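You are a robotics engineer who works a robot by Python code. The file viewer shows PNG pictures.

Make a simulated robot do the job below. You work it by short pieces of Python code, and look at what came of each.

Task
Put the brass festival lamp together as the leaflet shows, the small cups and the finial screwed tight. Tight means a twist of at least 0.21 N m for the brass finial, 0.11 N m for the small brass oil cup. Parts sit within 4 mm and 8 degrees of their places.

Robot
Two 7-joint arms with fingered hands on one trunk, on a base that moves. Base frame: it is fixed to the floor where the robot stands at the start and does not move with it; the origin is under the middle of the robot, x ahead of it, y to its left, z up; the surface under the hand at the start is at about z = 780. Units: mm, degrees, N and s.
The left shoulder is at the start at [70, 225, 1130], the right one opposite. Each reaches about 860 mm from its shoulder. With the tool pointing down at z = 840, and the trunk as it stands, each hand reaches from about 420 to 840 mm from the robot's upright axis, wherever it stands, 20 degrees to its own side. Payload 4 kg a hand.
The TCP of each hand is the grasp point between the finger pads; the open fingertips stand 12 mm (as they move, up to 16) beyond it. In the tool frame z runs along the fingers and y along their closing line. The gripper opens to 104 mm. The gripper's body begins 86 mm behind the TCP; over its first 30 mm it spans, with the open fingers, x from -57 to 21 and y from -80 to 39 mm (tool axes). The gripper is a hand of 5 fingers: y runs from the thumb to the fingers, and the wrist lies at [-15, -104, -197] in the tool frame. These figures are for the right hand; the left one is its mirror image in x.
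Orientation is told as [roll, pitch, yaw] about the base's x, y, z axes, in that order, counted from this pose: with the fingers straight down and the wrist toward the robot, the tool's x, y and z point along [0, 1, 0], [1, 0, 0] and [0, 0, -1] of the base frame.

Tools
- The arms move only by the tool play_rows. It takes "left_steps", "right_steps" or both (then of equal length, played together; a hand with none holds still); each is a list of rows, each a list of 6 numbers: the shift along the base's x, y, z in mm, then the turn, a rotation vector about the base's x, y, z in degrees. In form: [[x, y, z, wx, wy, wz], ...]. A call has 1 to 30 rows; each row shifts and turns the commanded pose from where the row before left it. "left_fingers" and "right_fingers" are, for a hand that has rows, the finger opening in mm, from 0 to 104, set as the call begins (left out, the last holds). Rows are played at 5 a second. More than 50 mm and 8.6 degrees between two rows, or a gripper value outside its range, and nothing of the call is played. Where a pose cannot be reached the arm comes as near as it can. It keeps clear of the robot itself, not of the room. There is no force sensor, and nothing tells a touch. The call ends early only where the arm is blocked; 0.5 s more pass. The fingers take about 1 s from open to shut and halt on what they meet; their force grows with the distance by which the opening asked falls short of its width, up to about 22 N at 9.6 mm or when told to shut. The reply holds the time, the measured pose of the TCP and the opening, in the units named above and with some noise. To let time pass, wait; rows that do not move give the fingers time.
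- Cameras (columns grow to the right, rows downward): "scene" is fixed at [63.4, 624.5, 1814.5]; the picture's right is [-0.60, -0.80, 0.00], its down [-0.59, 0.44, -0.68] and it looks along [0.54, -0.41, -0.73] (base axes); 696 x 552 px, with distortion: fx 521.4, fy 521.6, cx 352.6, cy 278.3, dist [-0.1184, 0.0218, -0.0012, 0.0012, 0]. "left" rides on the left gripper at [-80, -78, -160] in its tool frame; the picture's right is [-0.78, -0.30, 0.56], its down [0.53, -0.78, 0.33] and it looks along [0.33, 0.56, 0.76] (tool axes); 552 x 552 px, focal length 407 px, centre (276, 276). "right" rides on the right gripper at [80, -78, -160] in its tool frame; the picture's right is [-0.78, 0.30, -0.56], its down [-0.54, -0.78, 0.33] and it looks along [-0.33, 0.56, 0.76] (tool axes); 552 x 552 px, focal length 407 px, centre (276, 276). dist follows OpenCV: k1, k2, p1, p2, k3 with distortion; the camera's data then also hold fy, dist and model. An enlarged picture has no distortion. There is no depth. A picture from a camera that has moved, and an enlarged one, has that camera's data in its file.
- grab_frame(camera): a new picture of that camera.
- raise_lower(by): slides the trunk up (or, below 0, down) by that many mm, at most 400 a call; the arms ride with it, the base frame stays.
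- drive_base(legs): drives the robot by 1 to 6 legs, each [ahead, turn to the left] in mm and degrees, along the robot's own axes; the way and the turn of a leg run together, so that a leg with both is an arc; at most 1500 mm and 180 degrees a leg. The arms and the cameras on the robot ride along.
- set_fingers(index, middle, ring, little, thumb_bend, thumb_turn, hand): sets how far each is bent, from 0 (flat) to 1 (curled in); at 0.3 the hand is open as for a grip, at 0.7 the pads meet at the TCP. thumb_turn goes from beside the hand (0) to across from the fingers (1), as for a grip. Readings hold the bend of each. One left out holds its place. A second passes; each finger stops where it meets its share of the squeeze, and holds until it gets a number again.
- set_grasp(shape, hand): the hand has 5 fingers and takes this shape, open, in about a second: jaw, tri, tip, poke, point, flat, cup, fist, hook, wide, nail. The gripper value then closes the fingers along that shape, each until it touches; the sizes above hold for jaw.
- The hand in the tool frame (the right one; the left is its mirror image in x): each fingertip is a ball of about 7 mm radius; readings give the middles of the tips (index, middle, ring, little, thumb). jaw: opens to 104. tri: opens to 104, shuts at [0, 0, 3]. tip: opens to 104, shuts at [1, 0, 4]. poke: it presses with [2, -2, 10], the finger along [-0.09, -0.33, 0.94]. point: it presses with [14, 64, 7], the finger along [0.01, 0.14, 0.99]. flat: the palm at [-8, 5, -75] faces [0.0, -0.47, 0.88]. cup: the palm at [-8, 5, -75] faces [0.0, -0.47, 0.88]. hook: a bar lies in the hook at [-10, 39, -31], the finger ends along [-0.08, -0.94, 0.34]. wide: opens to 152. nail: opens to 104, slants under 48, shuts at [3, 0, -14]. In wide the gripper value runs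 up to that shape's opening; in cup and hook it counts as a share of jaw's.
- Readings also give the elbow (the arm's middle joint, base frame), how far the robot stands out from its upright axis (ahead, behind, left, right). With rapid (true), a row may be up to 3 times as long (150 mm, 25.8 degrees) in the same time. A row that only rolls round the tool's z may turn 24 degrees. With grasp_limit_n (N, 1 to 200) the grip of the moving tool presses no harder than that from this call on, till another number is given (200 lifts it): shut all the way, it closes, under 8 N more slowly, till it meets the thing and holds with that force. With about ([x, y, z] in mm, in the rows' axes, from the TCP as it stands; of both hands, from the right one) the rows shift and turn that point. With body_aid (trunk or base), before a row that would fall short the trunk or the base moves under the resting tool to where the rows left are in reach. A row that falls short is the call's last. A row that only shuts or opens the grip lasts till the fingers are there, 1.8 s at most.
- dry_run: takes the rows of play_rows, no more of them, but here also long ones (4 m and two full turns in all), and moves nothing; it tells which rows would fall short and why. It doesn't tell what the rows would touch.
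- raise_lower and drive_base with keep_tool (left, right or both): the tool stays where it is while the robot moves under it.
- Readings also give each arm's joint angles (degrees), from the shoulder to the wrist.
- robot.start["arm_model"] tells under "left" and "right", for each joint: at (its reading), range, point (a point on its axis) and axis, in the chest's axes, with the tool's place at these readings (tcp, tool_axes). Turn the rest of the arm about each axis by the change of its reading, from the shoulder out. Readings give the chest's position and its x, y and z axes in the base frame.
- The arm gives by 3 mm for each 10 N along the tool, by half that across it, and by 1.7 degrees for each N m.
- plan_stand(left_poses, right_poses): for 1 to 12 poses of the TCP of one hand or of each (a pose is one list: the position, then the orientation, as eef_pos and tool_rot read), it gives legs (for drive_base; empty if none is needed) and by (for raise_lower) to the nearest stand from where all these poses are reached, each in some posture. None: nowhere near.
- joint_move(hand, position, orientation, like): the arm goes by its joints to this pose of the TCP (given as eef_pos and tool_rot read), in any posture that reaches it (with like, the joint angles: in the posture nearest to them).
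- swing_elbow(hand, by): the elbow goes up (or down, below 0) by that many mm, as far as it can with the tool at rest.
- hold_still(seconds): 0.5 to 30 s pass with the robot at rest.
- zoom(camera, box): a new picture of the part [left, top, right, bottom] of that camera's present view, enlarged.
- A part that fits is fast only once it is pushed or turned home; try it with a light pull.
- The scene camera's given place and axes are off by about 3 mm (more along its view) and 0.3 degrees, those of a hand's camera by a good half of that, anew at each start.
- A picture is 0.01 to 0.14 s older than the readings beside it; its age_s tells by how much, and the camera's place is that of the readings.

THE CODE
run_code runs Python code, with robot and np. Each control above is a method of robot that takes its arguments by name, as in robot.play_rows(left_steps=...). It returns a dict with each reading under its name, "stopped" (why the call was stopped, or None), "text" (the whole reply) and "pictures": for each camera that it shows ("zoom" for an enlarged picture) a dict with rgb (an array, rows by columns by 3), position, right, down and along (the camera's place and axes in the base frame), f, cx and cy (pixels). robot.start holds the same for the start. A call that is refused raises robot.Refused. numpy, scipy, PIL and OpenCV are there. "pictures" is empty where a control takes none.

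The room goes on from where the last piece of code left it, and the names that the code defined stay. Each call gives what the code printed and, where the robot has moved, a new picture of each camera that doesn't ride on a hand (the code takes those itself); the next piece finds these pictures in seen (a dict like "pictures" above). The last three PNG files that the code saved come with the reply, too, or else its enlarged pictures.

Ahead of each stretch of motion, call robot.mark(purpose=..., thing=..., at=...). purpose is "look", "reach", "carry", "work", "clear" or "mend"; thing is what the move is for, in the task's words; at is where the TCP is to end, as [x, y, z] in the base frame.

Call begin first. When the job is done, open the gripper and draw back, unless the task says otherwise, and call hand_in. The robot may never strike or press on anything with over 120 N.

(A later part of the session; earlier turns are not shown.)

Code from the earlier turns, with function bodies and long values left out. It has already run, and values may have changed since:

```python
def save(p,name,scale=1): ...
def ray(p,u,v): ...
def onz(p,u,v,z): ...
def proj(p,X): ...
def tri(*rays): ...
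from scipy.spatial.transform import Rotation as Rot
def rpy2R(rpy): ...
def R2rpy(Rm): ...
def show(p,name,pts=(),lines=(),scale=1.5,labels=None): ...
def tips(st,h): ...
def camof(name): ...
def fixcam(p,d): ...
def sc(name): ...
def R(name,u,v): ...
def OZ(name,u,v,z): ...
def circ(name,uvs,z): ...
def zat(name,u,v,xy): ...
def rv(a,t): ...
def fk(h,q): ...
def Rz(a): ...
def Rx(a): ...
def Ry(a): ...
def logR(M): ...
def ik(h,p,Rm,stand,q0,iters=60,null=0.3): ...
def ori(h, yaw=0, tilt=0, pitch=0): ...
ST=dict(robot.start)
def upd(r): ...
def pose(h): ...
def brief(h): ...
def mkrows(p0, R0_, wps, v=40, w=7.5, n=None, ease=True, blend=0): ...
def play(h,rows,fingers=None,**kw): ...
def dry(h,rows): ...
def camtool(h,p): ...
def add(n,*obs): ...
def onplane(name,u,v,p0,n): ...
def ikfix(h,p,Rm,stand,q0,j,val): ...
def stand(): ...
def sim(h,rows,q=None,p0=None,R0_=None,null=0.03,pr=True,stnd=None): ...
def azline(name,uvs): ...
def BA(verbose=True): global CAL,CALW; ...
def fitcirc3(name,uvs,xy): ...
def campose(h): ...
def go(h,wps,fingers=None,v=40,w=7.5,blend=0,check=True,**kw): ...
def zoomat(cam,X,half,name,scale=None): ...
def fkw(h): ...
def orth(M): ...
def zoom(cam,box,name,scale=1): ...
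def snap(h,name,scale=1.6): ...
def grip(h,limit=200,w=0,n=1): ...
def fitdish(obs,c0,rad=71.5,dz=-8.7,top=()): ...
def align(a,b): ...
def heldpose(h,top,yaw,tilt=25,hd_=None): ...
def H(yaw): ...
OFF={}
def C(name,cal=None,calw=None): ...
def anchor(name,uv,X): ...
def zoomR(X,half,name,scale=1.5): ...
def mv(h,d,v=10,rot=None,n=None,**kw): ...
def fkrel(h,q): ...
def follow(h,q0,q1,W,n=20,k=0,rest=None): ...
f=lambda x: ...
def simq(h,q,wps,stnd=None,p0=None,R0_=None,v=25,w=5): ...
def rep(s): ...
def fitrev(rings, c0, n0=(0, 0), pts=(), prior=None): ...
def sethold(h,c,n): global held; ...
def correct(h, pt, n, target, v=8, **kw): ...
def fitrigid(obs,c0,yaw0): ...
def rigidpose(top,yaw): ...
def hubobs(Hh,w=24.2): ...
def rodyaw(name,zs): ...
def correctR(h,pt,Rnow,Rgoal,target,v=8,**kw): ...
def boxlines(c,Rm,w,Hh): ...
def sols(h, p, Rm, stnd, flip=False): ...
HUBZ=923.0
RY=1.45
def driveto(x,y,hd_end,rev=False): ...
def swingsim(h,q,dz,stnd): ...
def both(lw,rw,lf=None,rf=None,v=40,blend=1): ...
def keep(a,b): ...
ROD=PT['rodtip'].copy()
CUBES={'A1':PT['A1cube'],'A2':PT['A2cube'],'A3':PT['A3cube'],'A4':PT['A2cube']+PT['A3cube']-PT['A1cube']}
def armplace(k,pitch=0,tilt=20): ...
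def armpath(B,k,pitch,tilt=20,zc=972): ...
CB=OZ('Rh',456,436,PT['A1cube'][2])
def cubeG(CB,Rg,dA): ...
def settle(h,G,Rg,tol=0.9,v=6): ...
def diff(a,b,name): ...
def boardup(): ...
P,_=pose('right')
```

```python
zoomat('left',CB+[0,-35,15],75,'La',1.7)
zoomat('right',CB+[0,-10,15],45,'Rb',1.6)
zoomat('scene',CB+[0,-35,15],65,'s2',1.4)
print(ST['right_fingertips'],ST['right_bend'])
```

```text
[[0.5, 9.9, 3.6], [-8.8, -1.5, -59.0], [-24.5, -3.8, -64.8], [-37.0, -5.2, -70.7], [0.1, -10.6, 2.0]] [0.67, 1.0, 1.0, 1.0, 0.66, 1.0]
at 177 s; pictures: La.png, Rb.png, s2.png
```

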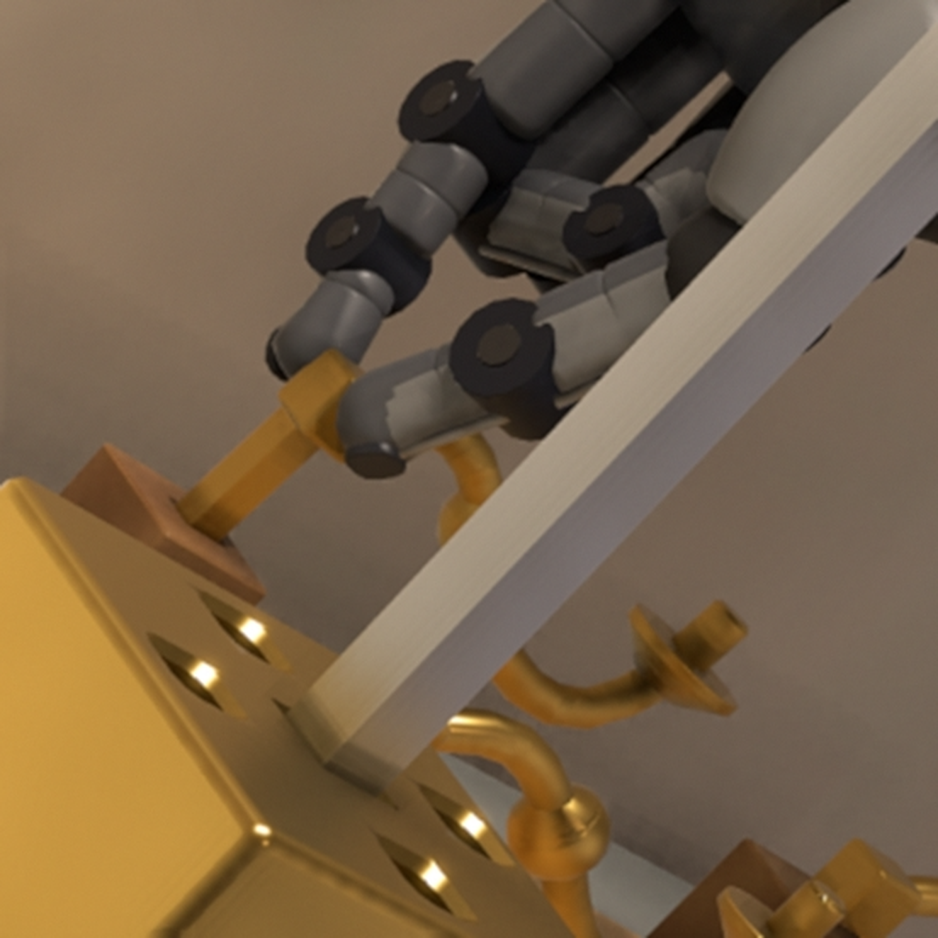

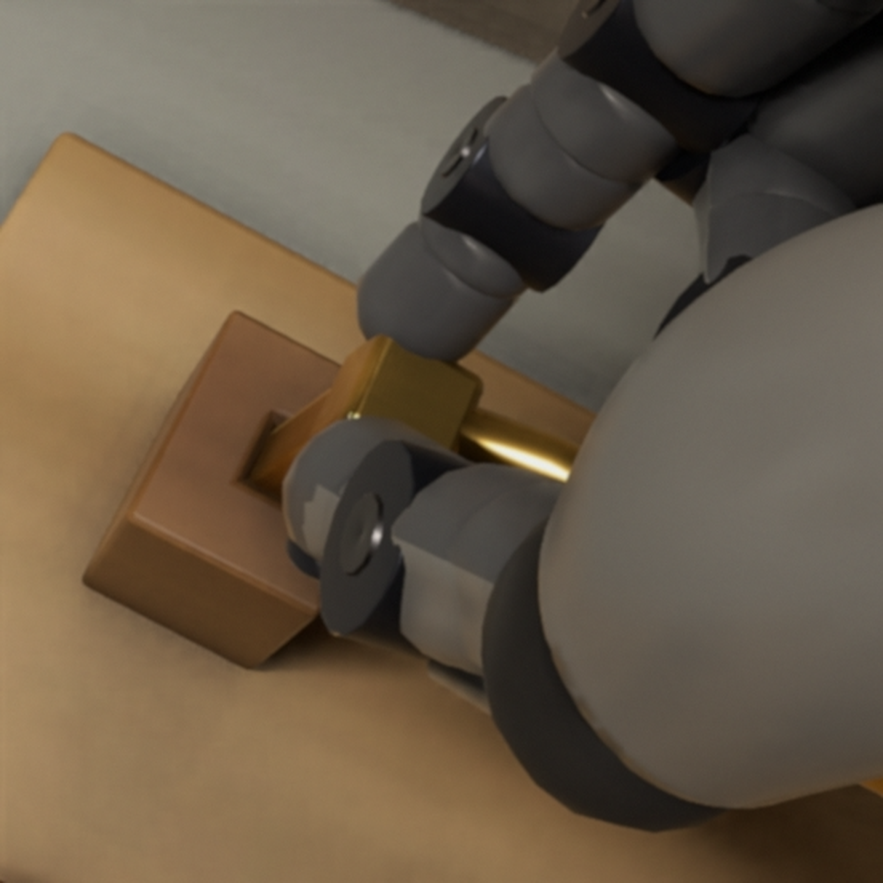

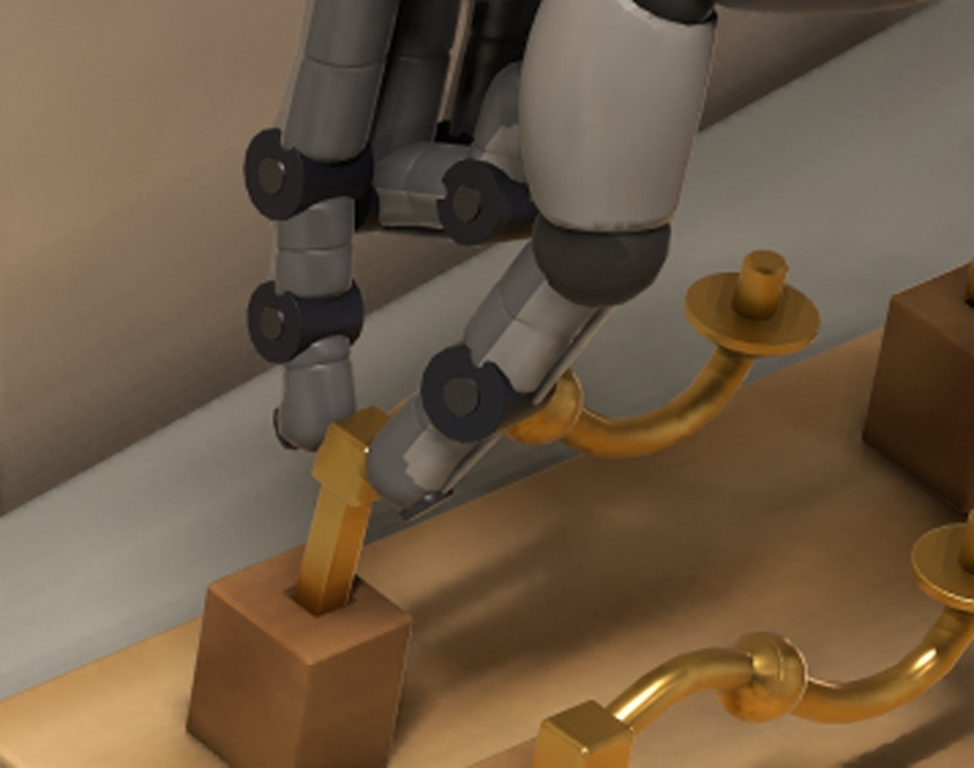

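```python
T={}
for n,a,b in [('cup',(766,262),(735,617)),('t++',(326,425),(328,350)),('b++',(313,470),(277,392)),('b-+',(355,503),(303,428)),('blk++',(211,583),(106,444)),('blk-+',(312,657),(163,535)),('blk--',(411,619),(263,592))]:
    X,r=tri(R('s2',*a),R('La',*b)); T[n]=X; print(n,X.round(1),r)
print(pose('right')[0], tips(ST,'right'))
d=T['cup']-T['t++']; print(d)
```

```text
cup [ 962.4 -545.   855.3] [1.9, 1.9]
t++ [ 974.5 -449.6  854.9] [1.83, 1.83]
b++ [ 976.1 -449.5  844.7] [1.49, 1.49]
b-+ [ 964.6 -448.3  844.8] [1.45, 1.45]
blk++ [ 984.7 -437.5  821.3] [1.48, 1.48]
blk-+ [ 959.5 -437.3  820.2] [1.18, 1.18]
blk-- [ 955.9 -457.8  821.4] [1.39, 1.39]
[ 970.9 -453.7  858.2] [[ 980.8  -452.13  854.92]
 [ 969.43 -478.62  912.4 ]
 [ 967.27 -495.34  913.58]
 [ 965.98 -509.    915.75]
 [ 960.3  -453.14  856.27]]
[-12.09 -95.41   0.4 ]
at 177 s; pictures: none, as the robot has not moved
```

```python
keep('s2','s2a'); keep('La','Laa')
mv('right',[0,3,0],v=3)
zoomat('left',CB+[0,-35,15],75,'La',1.7)
zoomat('scene',CB+[0,-35,15],65,'s2',1.4)
```

```text
right t 177.2 [971.3, -449.1, 856.4] [16.1, -0.1, 0.6] w 8.7 q [66.5, 61.1, -93.6, 56.6, 80.6, -24.5, 44.4] el [615.6, -637.7, 1177.0]
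at 177 s; pictures: scene, La.png, s2.png
```

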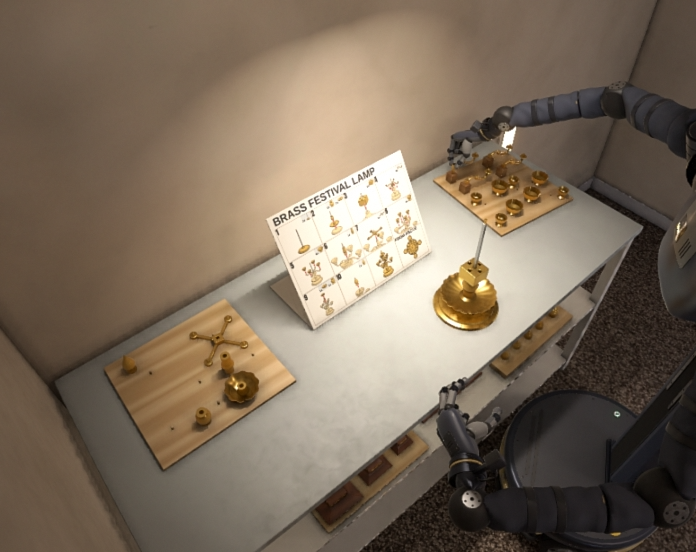

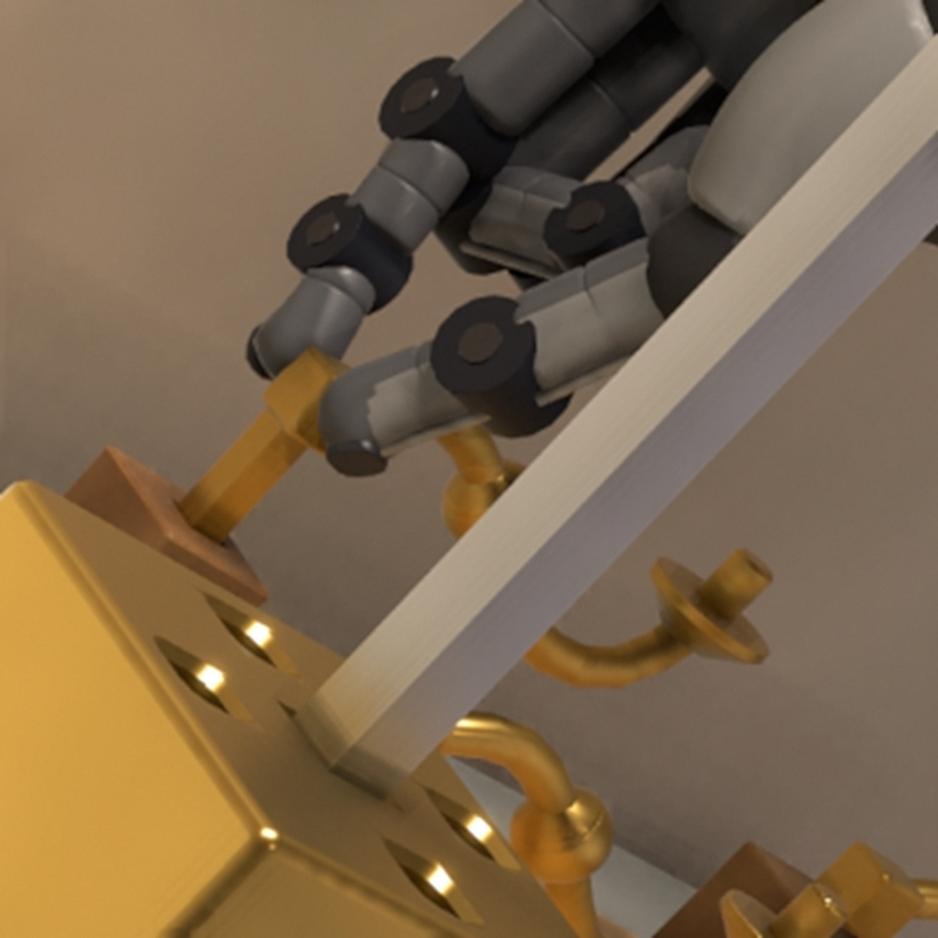

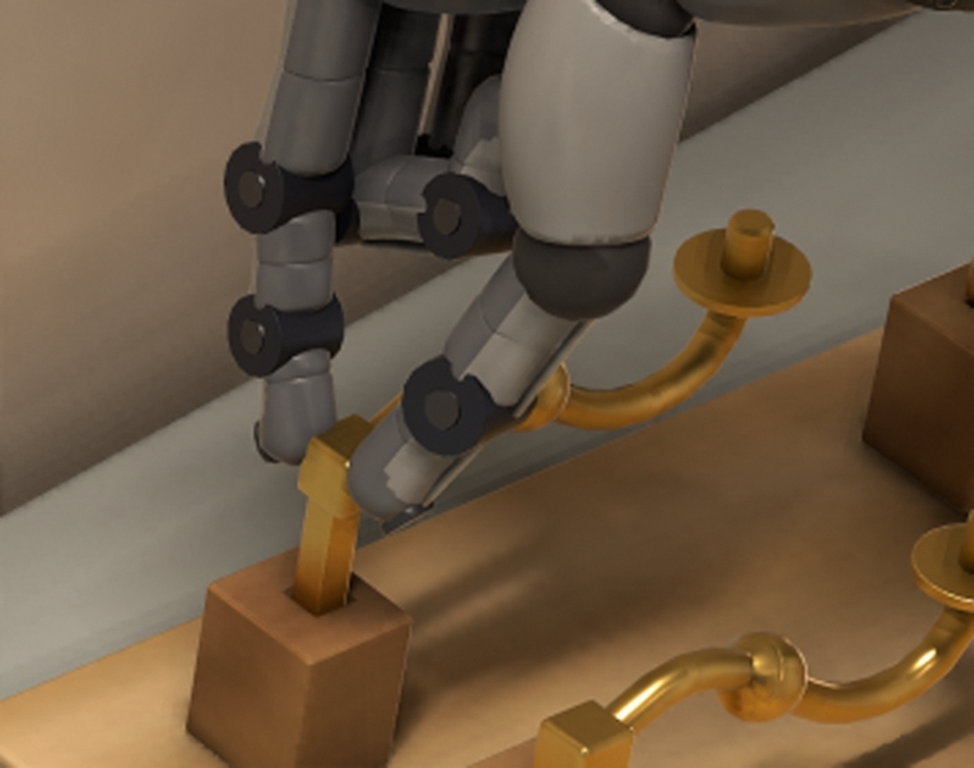

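```python
keep('s2','s2a'); keep('La','Laa')
X0,_=tri(R('s2',750,221),R('La',760,565)); print(X0)
P,_=pose('right'); robot.mark(purpose='carry',thing='arm',at=list(P+[0,0,12]))
play('right',[[0]*6,[0,0,2,0,0,0],[0,-0.3,3,0,0,0],[0,-0.3,4,0,0,0],[0,0,3,0,0,0]],fingers=0,grasp_limit_n=200); brief('right')
zoomat('left',CB+[0,-35,15],75,'La',1.7)
zoomat('scene',CB+[0,-35,15],65,'s2',1.4)
```

```text
[ 964.48 -541.67  864.02]
right t 178.7 [970.3, -449.4, 867.5] [16.2, 0.1, 0.5] w 6.8 q [67.6, 62.2, -93.1, 58.3, 79.7, -26.1, 45.0] el [612.0, -639.7, 1183.9]
at 179 s; pictures: scene, La.png, s2.png
```

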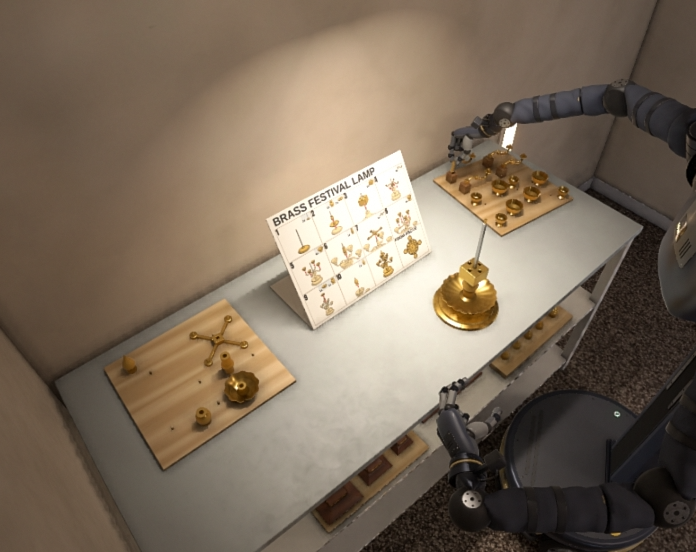

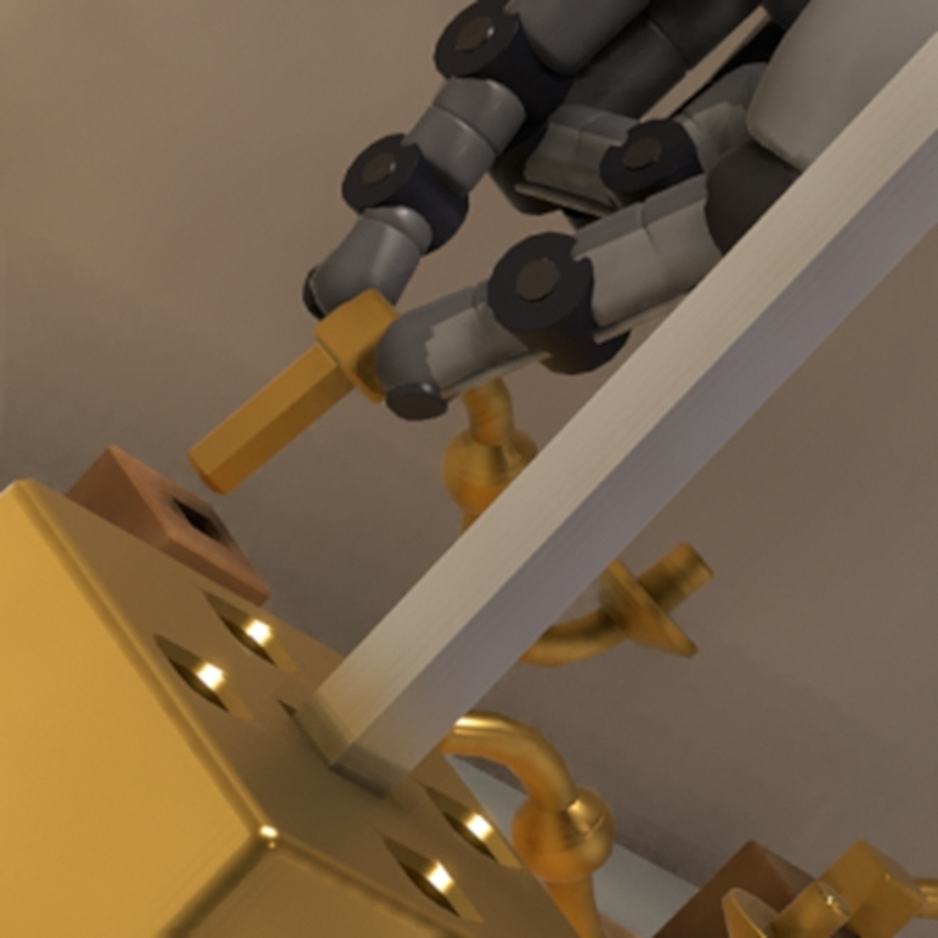

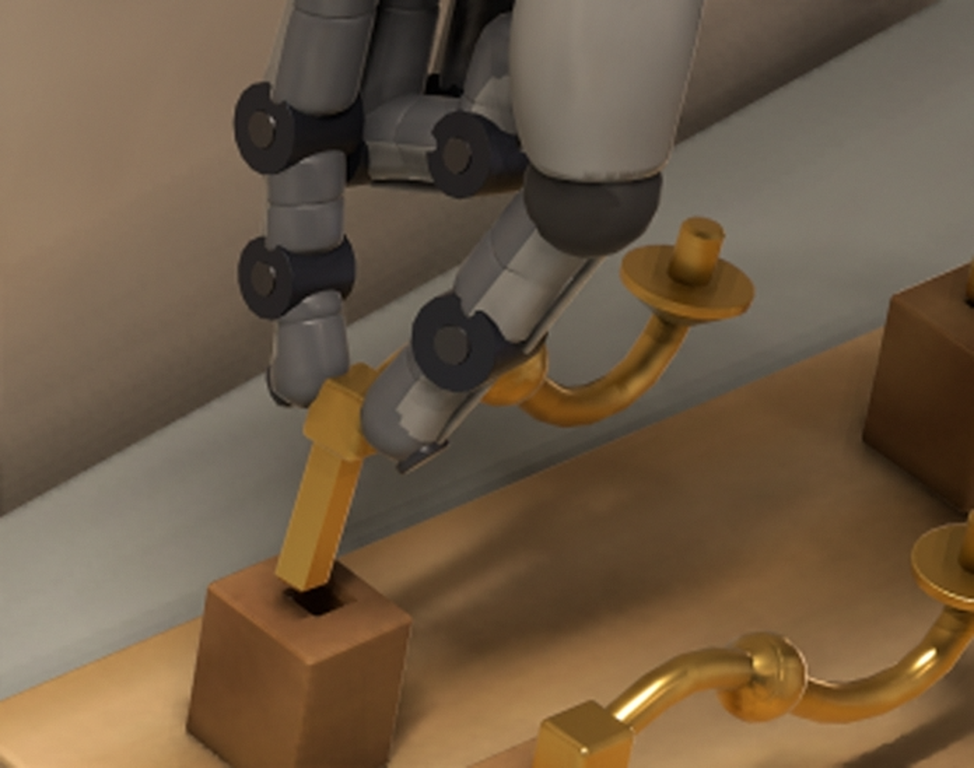

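```python
T={}
for n,a,b in [('cup',(700,229),(697,561)),('p++',(276,575),(189,459)),('p-+',(303,591),(203,481)),('p--',(328,583),(224,493)),('b++',(303,427),(315,331)),('b-+',(343,461),(346,375)),('t++',(326,381),(371,287))]:
    X,r=tri(R('s2',*a),R('La',*b)); T[n]=X; print(n,X.round(1),r)
print(pose('right')[0], tips(ST,'right')[[0,4]])
zoomat('right',CB+[0,-10,25],45,'Rb',1.6)
snap('right','Ra',1.6)
```

```text
cup [ 975.  -540.5  857.1] [1.49, 1.49]
p++ [ 971.8 -439.1  829.6] [1.38, 1.38]
p-+ [ 966.  -439.6  829.3] [1.07, 1.07]
p-- [ 964.9 -444.   829.7] [0.76, 0.76]
b++ [ 975.3 -443.9  856.4] [1.32, 1.32]
b-+ [ 964.4 -444.1  855.5] [2.1, 2.1]
t++ [ 972.1 -443.8  867.5] [1.09, 1.09]
[ 970.3 -449.4  867.5] [[ 979.48 -447.63  864.54]
 [ 959.1  -450.05  865.48]]
at 179 s; pictures: Rb.png, Ra.png
```

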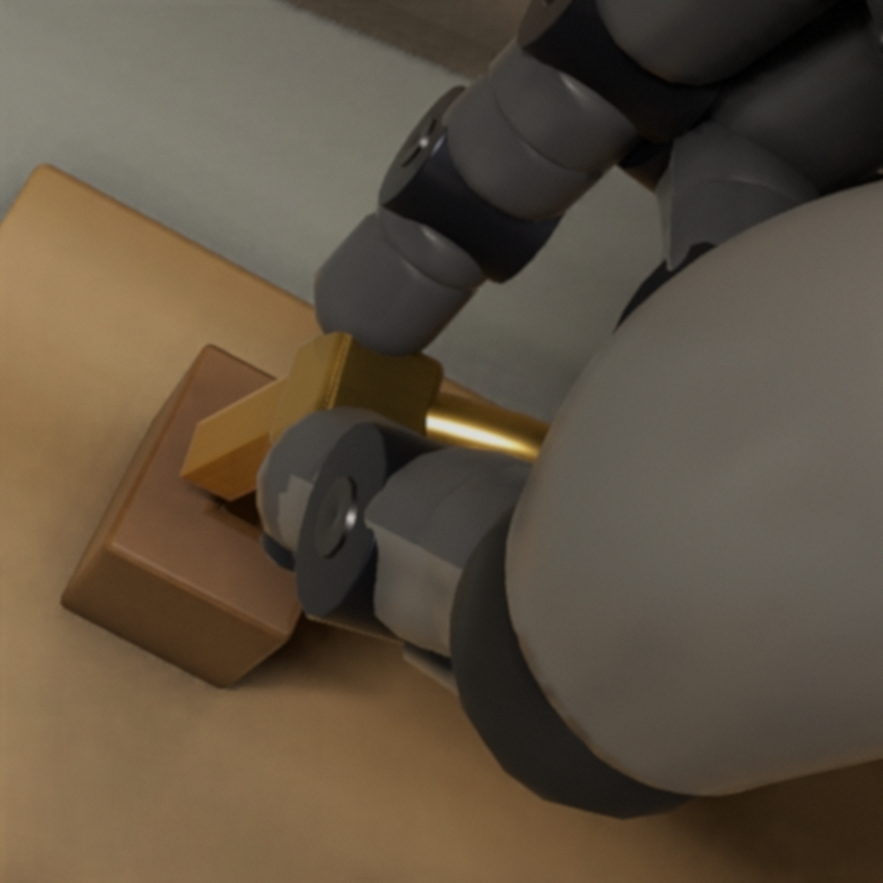

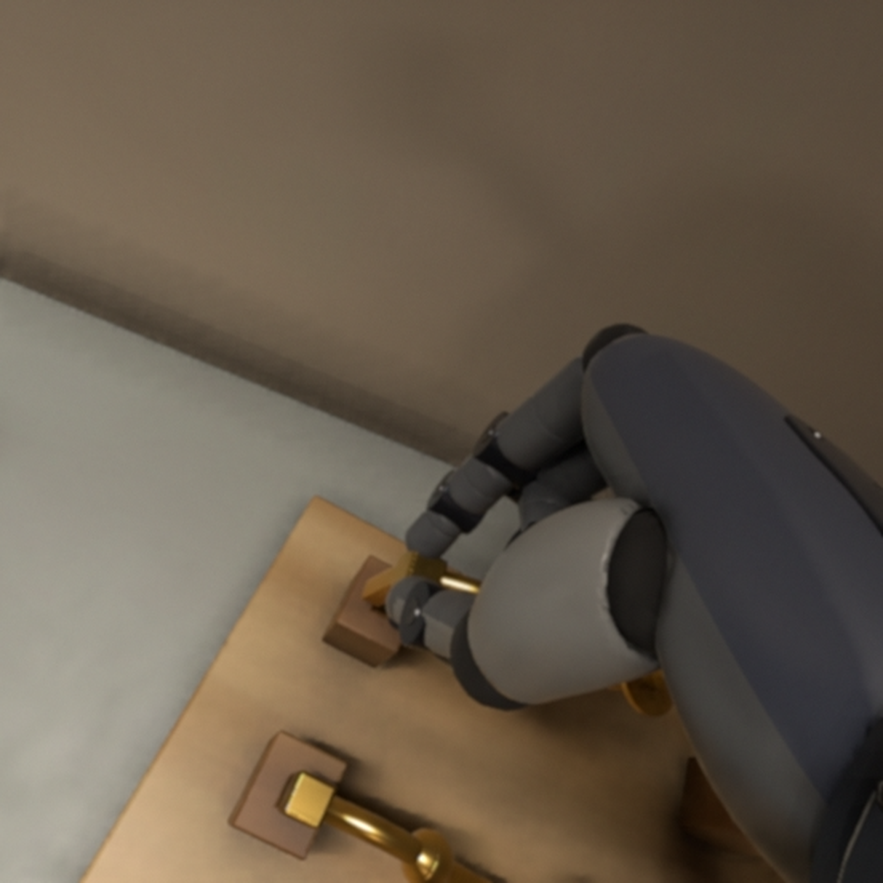

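```python
keep('s2','s2a'); keep('La','Laa')
upd(robot.hold_still(seconds=1.0))
zoomat('left',CB+[0,-35,15],75,'La',1.7)
zoomat('scene',CB+[0,-35,15],65,'s2',1.4)
diff('s2a','s2','d1')
```

```text
at 180 s; pictures: scene, La.png, s2.png, d1.png
```

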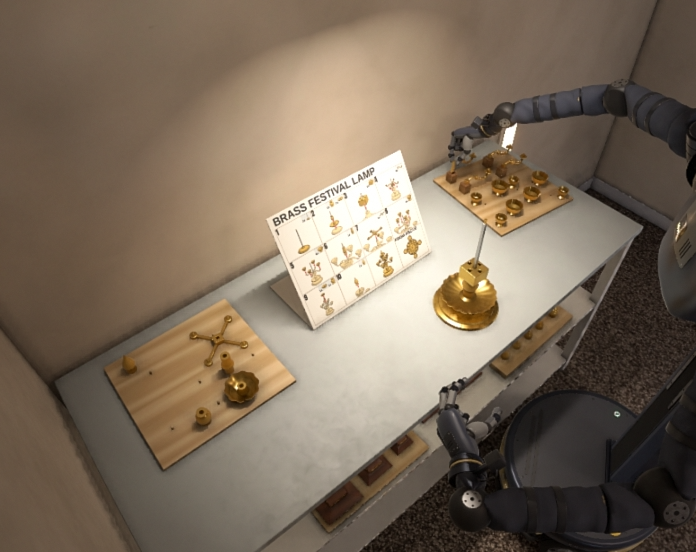

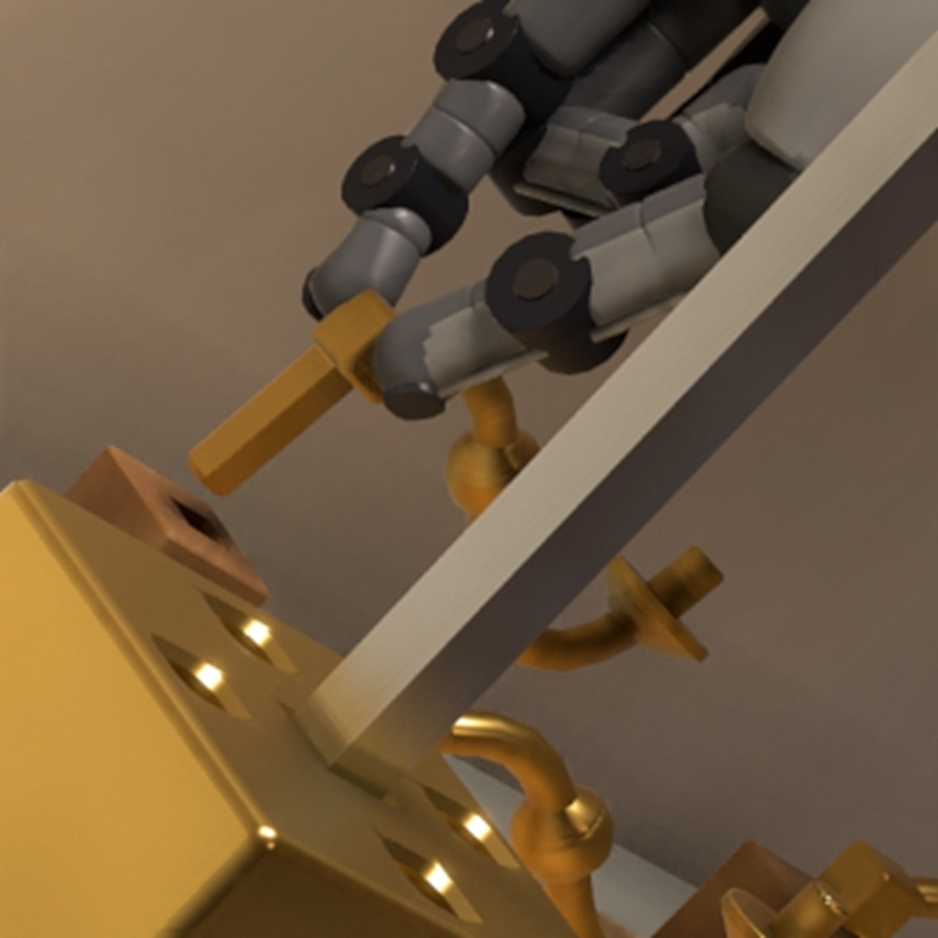

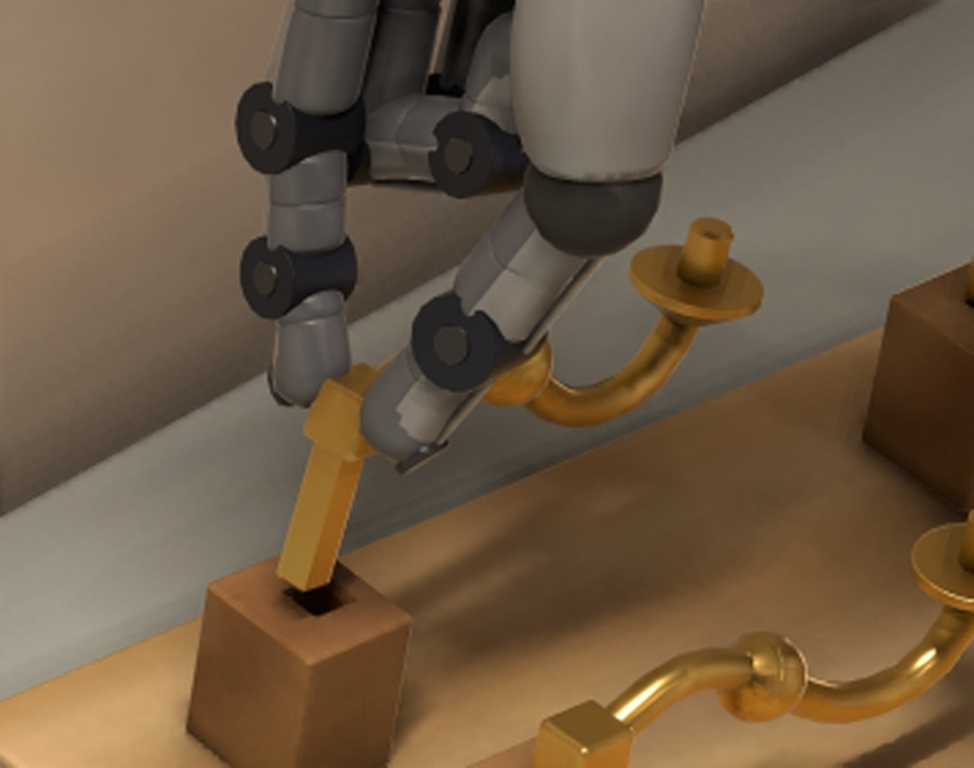

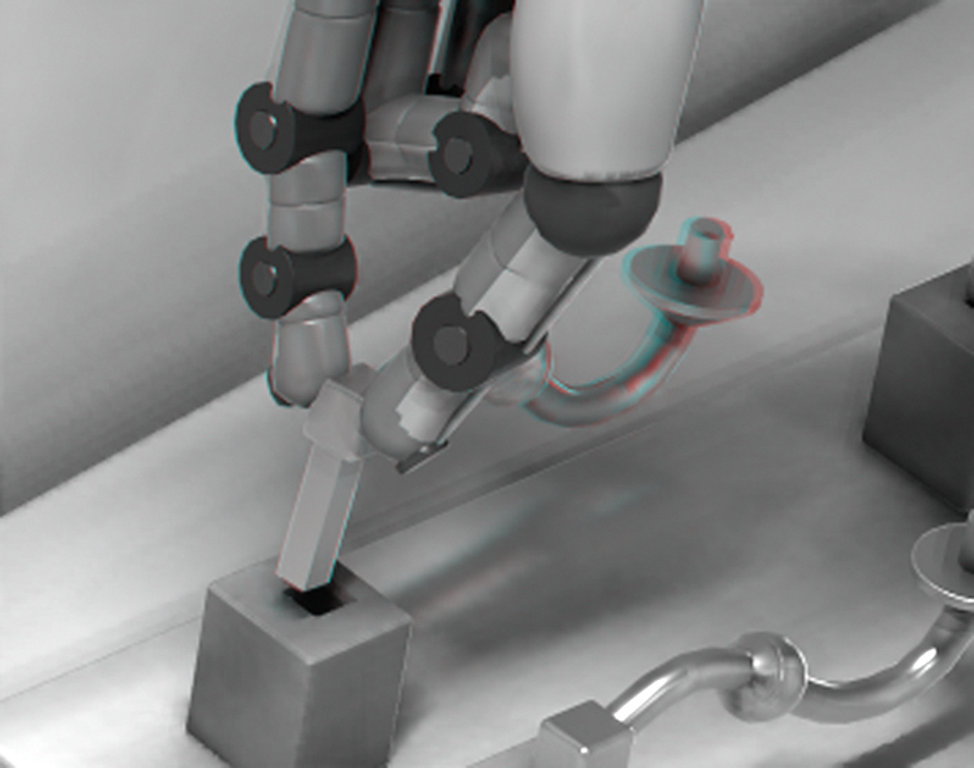

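```python
def mkrows2(p0,R0_,wps,v=30,w=6,ramp=3,blend=2):
    P=[np.array(p0,float)];Rs=[R0_]
    for p,Rm in wps: P.append(np.array(p,float)); Rs.append(Rs[-1] if Rm is None else Rm)
    rvs=[logR(Rs[i+1]@Rs[i].T) for i in range(len(wps))]
    seg=np.array([max(np.linalg.norm(P[i+1]-P[i])/v,np.degrees(np.linalg.norm(rvs[i]))/w,1e-6) for i in range(len(wps))]); cum=np.r_[0,np.cumsum(seg)]; T=cum[-1]
    n=int(np.ceil(T+ramp)); wts=np.array([min(1,(i+1)/(ramp+1),(n-i)/(ramp+1)) for i in range(n)])
    s=np.r_[0,np.cumsum(wts)]/wts.sum()*T
    def at(x):
        i=min(np.searchsorted(cum,x,side='right')-1,len(seg)-1); f=(x-cum[i])/seg[i]
        return P[i]+f*(P[i+1]-P[i]),Rot.from_rotvec(rvs[i]*f).as_matrix()@Rs[i]
    Q=[at(x) for x in s]; PP=np.array([q[0] for q in Q]); S=np.diff(s)
    for _ in range(blend):
        a=(S[1:]/(S[1:]+S[:-1]))[:,None]; PP[1:-1]=0.5*PP[1:-1]+0.5*(a*PP[:-2]+(1-a)*PP[2:])
    return [list(map(float,np.r_[PP[i+1]-PP[i],np.degrees(logR(Q[i+1][1]@Q[i][1].T))])) for i in range(n)]
def gos(h,wps,fingers=None,v=30,w=6,ramp=3,blend=2,**kw):
    p0,Rm0=pose(h); rows=mkrows2(p0,Rm0,wps,v,w,ramp,blend); d=dry(h,rows)
    if 'every row' not in d: print('NOT MOVED:',d); return None
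    r=play(h,rows,fingers,**kw); brief(h); return r
def hole(k): return np.r_[ROD[:2],HUBZ]+16.8*(Rz(RY+90*k-90)@[1,0,0])
P,Rm=pose('right'); H=hole(0)+[1.7,-7.2,38.2+15]; print(H)
wps=[(P+[-8,3,40],Rm),([740,-305,965],Rm),(H+[22,-30,2],Rm),(H,Rm)]
print(rep(simq('right',ST['right_joint angles'],wps)))
robot.mark(purpose='carry',thing='arm',at=list(H))
gos('right',wps,v=35)
zoomat('left',hole(0)+[0,-30,25],70,'La',1.7)
zoomat('scene',hole(0)+[0,-30,25],65,'s2',1.4)
zoomat('right',hole(0)+[0,0,20],45,'Rb',1.6)
```

```text
[ 577.6  -139.18  976.2 ]
q [  74.   32.  -91.  124.   35. -100.  128.] margins [95. 55. 53. 16. 84. 15. 44.] err 0 minJ6 26 el_end [ 644. -470. 1169.] ymax -470 zmin 1169
right t 184.3 [577.1, -137.3, 979.5] [16.2, 0.1, 0.5] w 5.6 q [73.4, 31.5, -90.4, 123.6, 34.2, -100.2, 127.7] el [643.4, -468.3, 1166.5]
at 184 s; pictures: scene, La.png, s2.png, Rb.png
```

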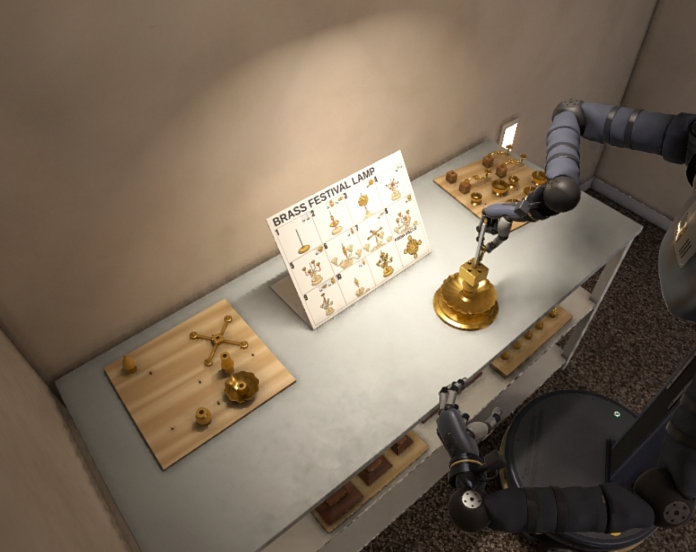

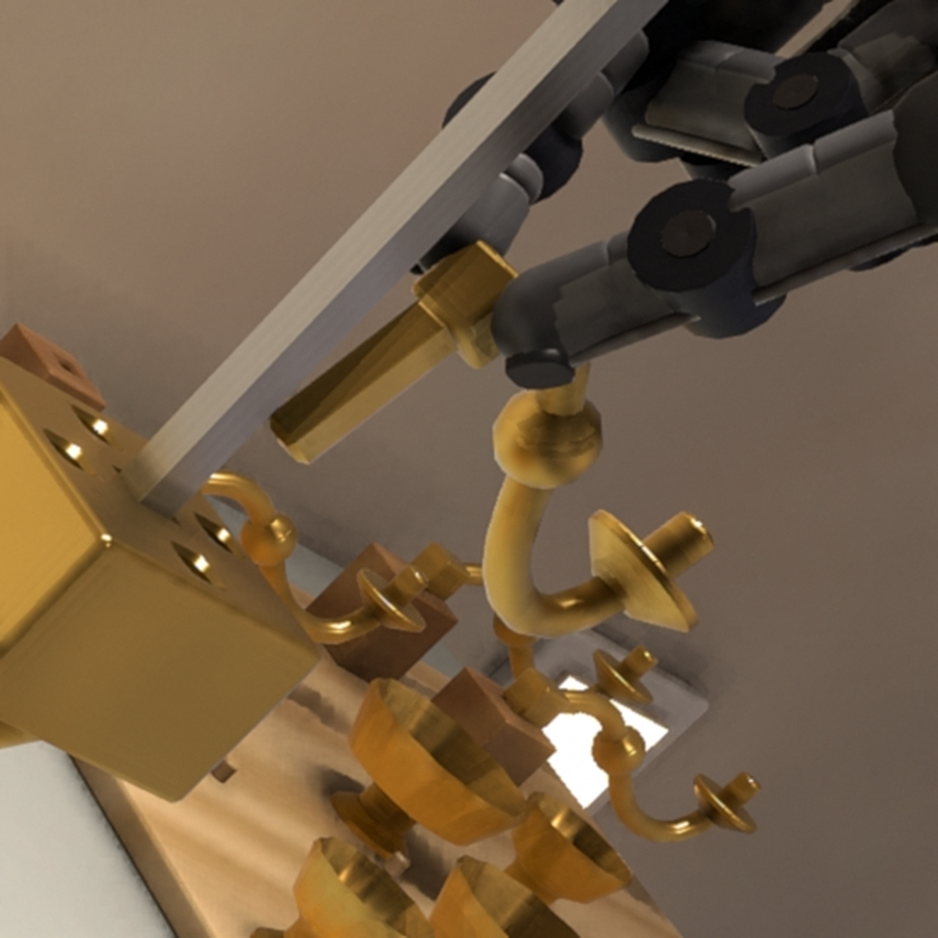

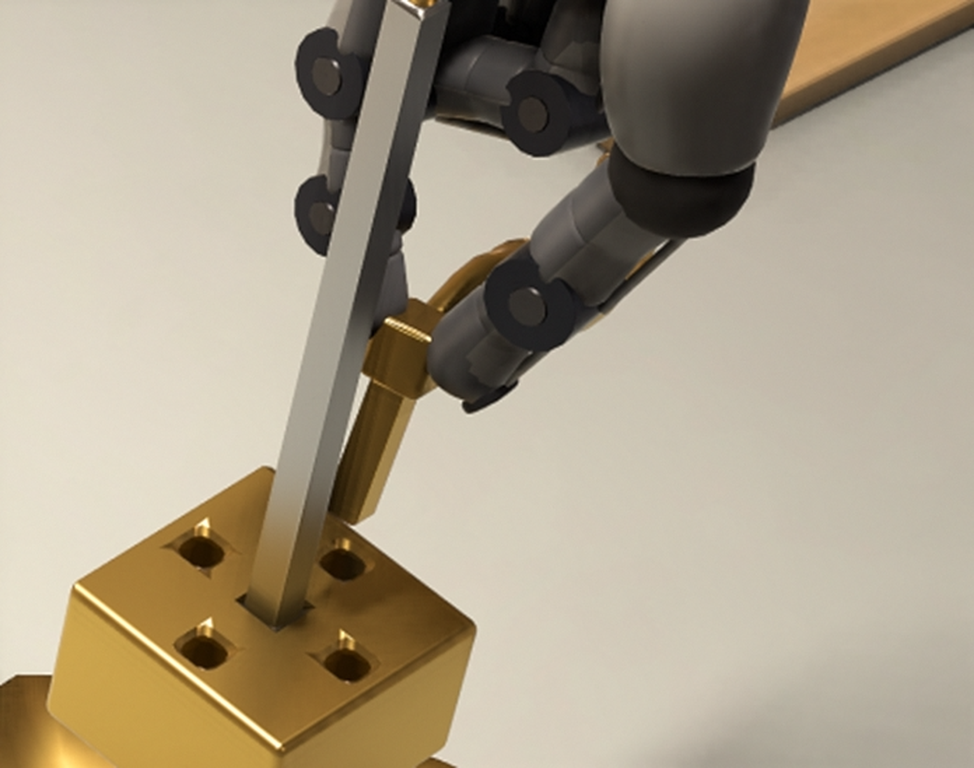

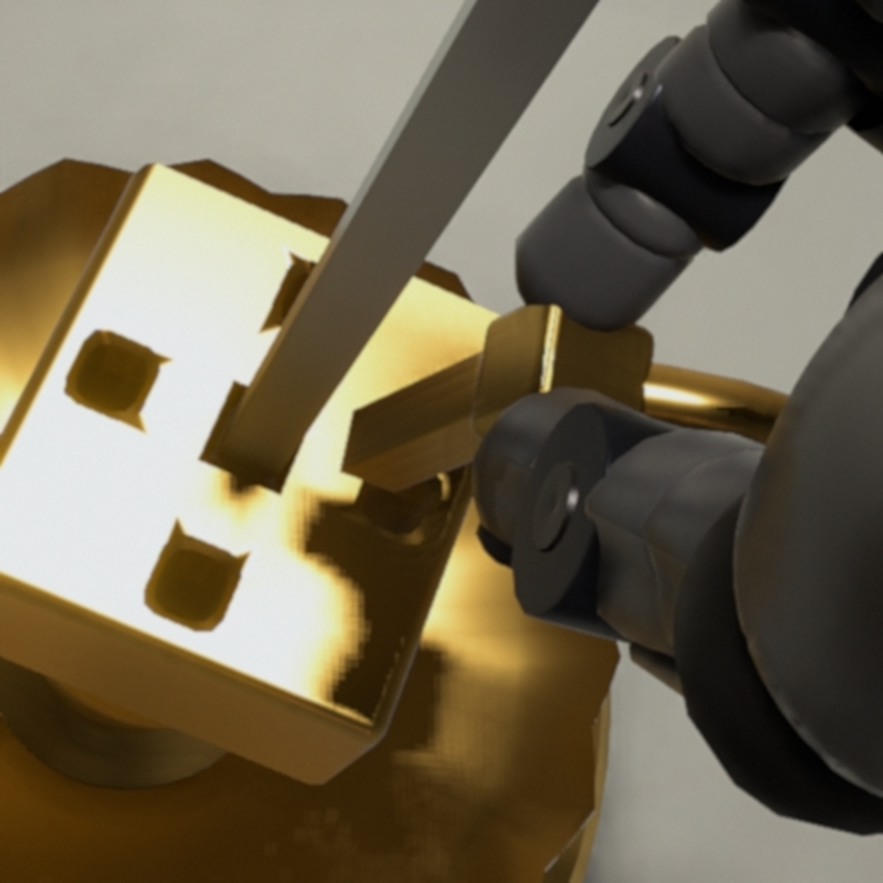

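```python
def anchorN(name,obs):
    OFF.pop(name,None); v=[]
    for uv,X in obs:
        o,d=R(name,*uv); w=np.array(X)-o; v.append(w-d*(w@d))
    OFF[name]=np.mean(v,0); print(name,'off',OFF[name].round(1),'spread',np.abs(np.array(v)-OFF[name]).max().round(1))
anchorN('s2',[((341,559),hole(0)),((201,546),hole(1)),((204,648),hole(2)),((343,661),hole(3))])
anchorN('La',[((211,530),hole(0)),((92,424),hole(1)),((64,448),hole(2)),((194,561),hole(3))])
anchorN('Rb',[((113,379),hole(2)),((196,578),hole(3))])
for n,obs in [('p-+',[('s2',353,524),('La',284,444),('Rb',341,471)]),('p--',[('s2',372,514),('La',305,464),('Rb',396,490)]),('p++',[('La',270,423),('Rb',355,411)]),('t++',[('s2',383,317),('La',482,241),('Rb',555,305)]),('b-+',[('s2',412,399),('La',447,331)]),('b++',[('La',412,287),('Rb',490,325)])]:
    X,r=tri(*[R(*o) for o in obs]); print(n,(X-hole(0)).round(1),r)
```

```text
s2 off [-0.3 -0.1 -0.1] spread 0.5
La off [0.9 0.2 2.3] spread 0.3
Rb off [-0.5  0.2 -0.1] spread 0.2
p-+ [-6.2  8.  18.1] [0.42, 0.26, 0.25]
p-- [-5.5  2.  16.9] [0.05, 0.34, 0.31]
p++ [-0.7  8.7 18.4] [0.94, 0.94]
t++ [ 3.4 -1.  54.6] [0.46, 0.85, 0.41]
b-+ [-5.9 -0.2 43.2] [0.13, 0.13]
b++ [ 3.3  2.4 44.2] [0.6, 0.6]
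at 184 s; pictures: none, as the robot has not moved
```

```python
a=5.6; b=3.0; hc=10.5; Lp=27
AMOD={'cup':(0,-91,6.7),'t++':(a,a,0),'t-+':(-a,a,0),'t+-':(a,-a,0),'t--':(-a,-a,0),'b++':(a,a,-hc),'b-+':(-a,a,-hc),'b--':(-a,-a,-hc),'b+-':(a,-a,-hc),
 'p++':(b,b,-hc-Lp),'p-+':(-b,b,-hc-Lp),'p--':(-b,-b,-hc-Lp),'p+-':(b,-b,-hc-Lp)}
obs=[('s2',(353,524),'p-+'),('La',(284,444),'p-+'),('Rb',(341,471),'p-+'),('s2',(372,514),'p--'),('La',(305,464),'p--'),('Rb',(396,490),'p--'),('La',(270,423),'p++'),('Rb',(355,411),'p++'),
('s2',(383,317),'t++'),('La',(482,241),'t++'),('Rb',(555,305),'t++'),('s2',(412,399),'b-+'),('La',(447,331),'b-+'),('La',(412,287),'b++'),('La',(701,530),'cup')]
c,Ra_=fitrigid([(n,np.array(uv),AMOD[k]) for n,uv,k in obs],hole(0)+[0,-5,53],0)
print(c-hole(0), c+Ra_@[0,0,-hc-Lp]-hole(0))
def armlines(c,Rm):
    W=lambda *ks:np.array([c+Rm@np.array(AMOD[k]) for k in ks])
    pg=lambda z:np.array([c+Rm@np.array([sx*b,sy*b,z]) for sx,sy in[(1,1),(-1,1),(-1,-1),(1,-1),(1,1)]])
    L=[W('t++','t-+','t--','t+-','t++'),W('b++','b-+','b--','b+-','b++'),pg(-hc-Lp)]+[np.array([pg(-hc)[i],pg(-hc-Lp)[i]]) for i in range(4)]
    th=np.linspace(0,2*np.pi,25); L.append(np.array([c+Rm@np.array([4*np.cos(t),-91+4*np.sin(t),6.7]) for t in th])); return L
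show(C('La'),'o1',lines=armlines(c,Ra_),scale=1.7); show(C('Rb'),'o2',lines=armlines(c,Ra_),scale=1.6)
snap('right','Ra',1.6); show(C('Ra'),'o3',lines=armlines(c,Ra_),scale=1.6)
```

```text
at [ 574.12 -137.72  976.22] rpy [16.27 -1.6   9.34] res [ 0.1 -0.1  0.6  0.1  1.1  0.3 -0.1 -0.2 -0.6  0.   0.6  0.2 -0.7 -0.8  1.1  0.7 -0.1  0.7 -1.1 -1.2 -1.3  0.1  0.7  1.3  1.3 -0.3 -0.1 -1.1 -0.4  0.8]
[-1.78 -5.74 53.22] [-2.49  4.8  17.23]
at 184 s; pictures: o2.png, Ra.png, o3.png
```

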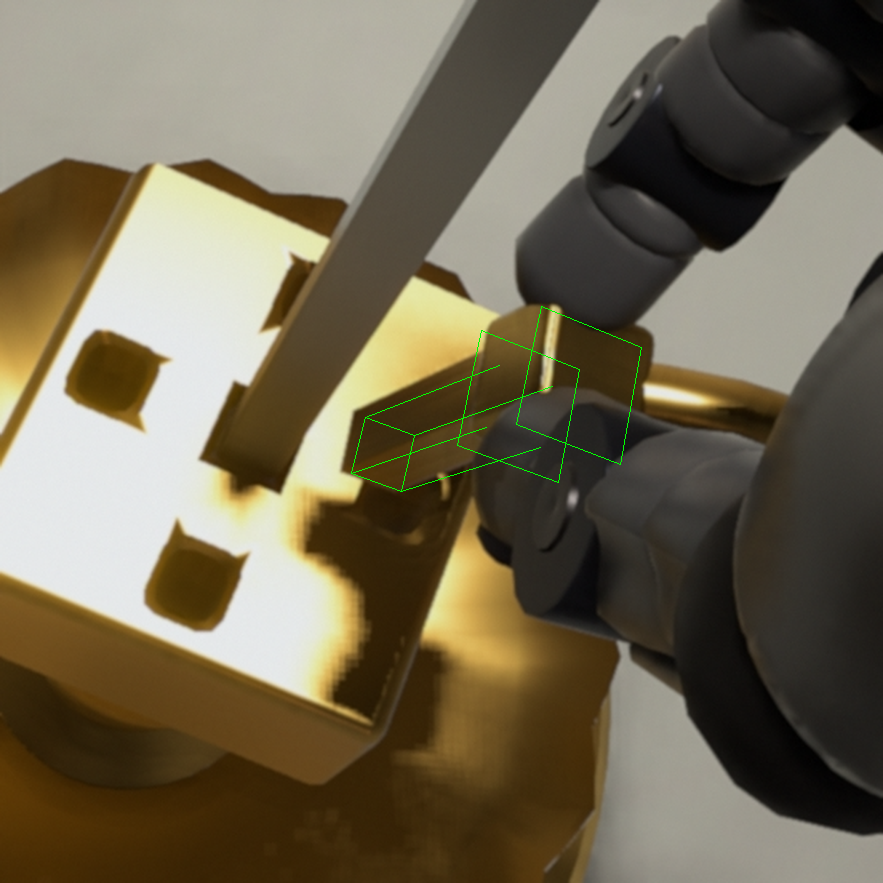

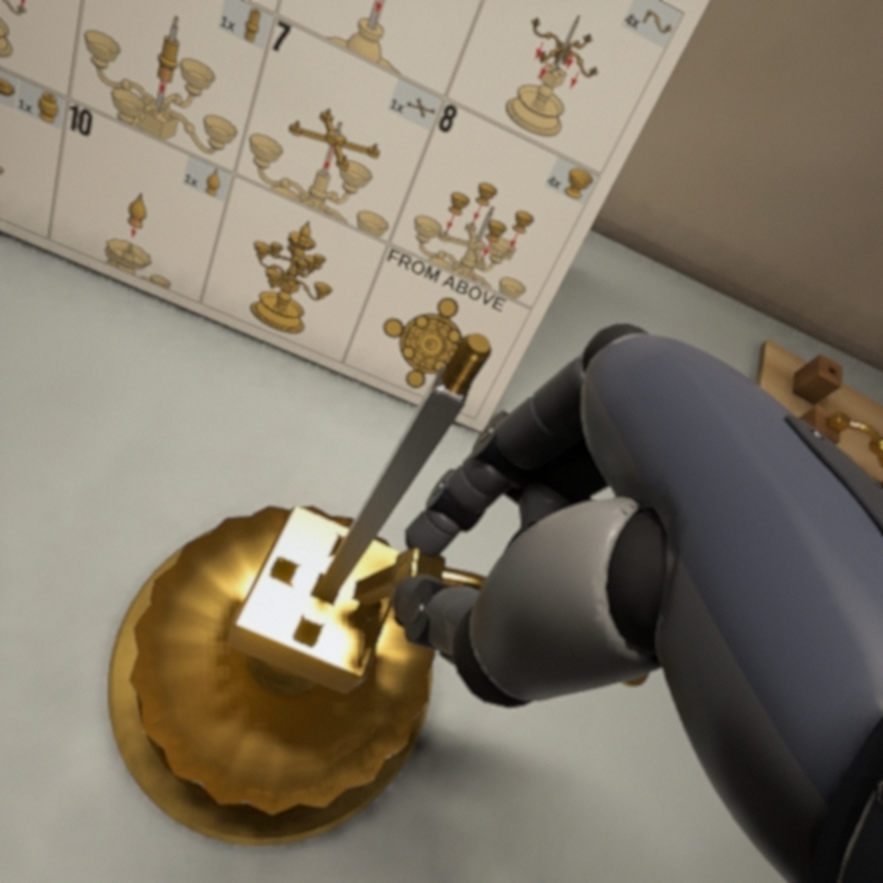

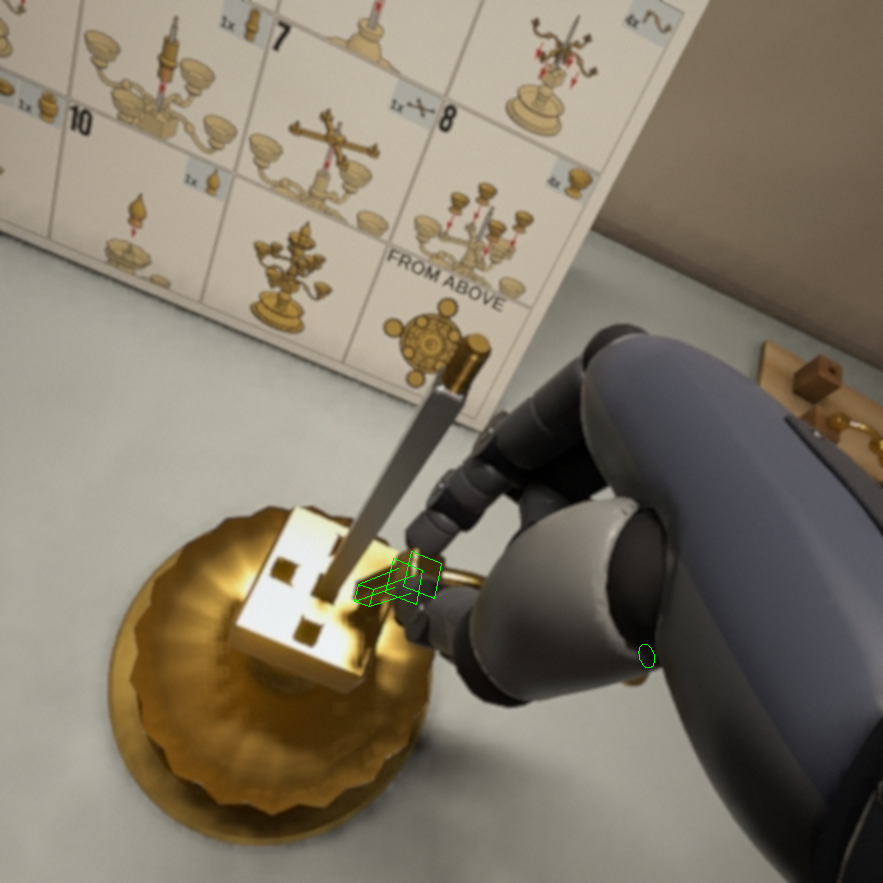

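View o1.png

```text
The path o1.png is not an absolute path, it should start with `/`. Maybe you meant /o1.png?
```

```python
import os; print(os.getcwd())
zoomat('left',hole(0)+[0,-3,28],38,'Lb',1.7)
zoomat('scene',hole(0)+[0,0,25],40,'s3',1.4)
show(C('La'),'o1',lines=armlines(c,Ra_),scale=1.7)
```

```text
/workdir/runs/start0
at 184 s; pictures: Lb.png, s3.png, o1.png
```

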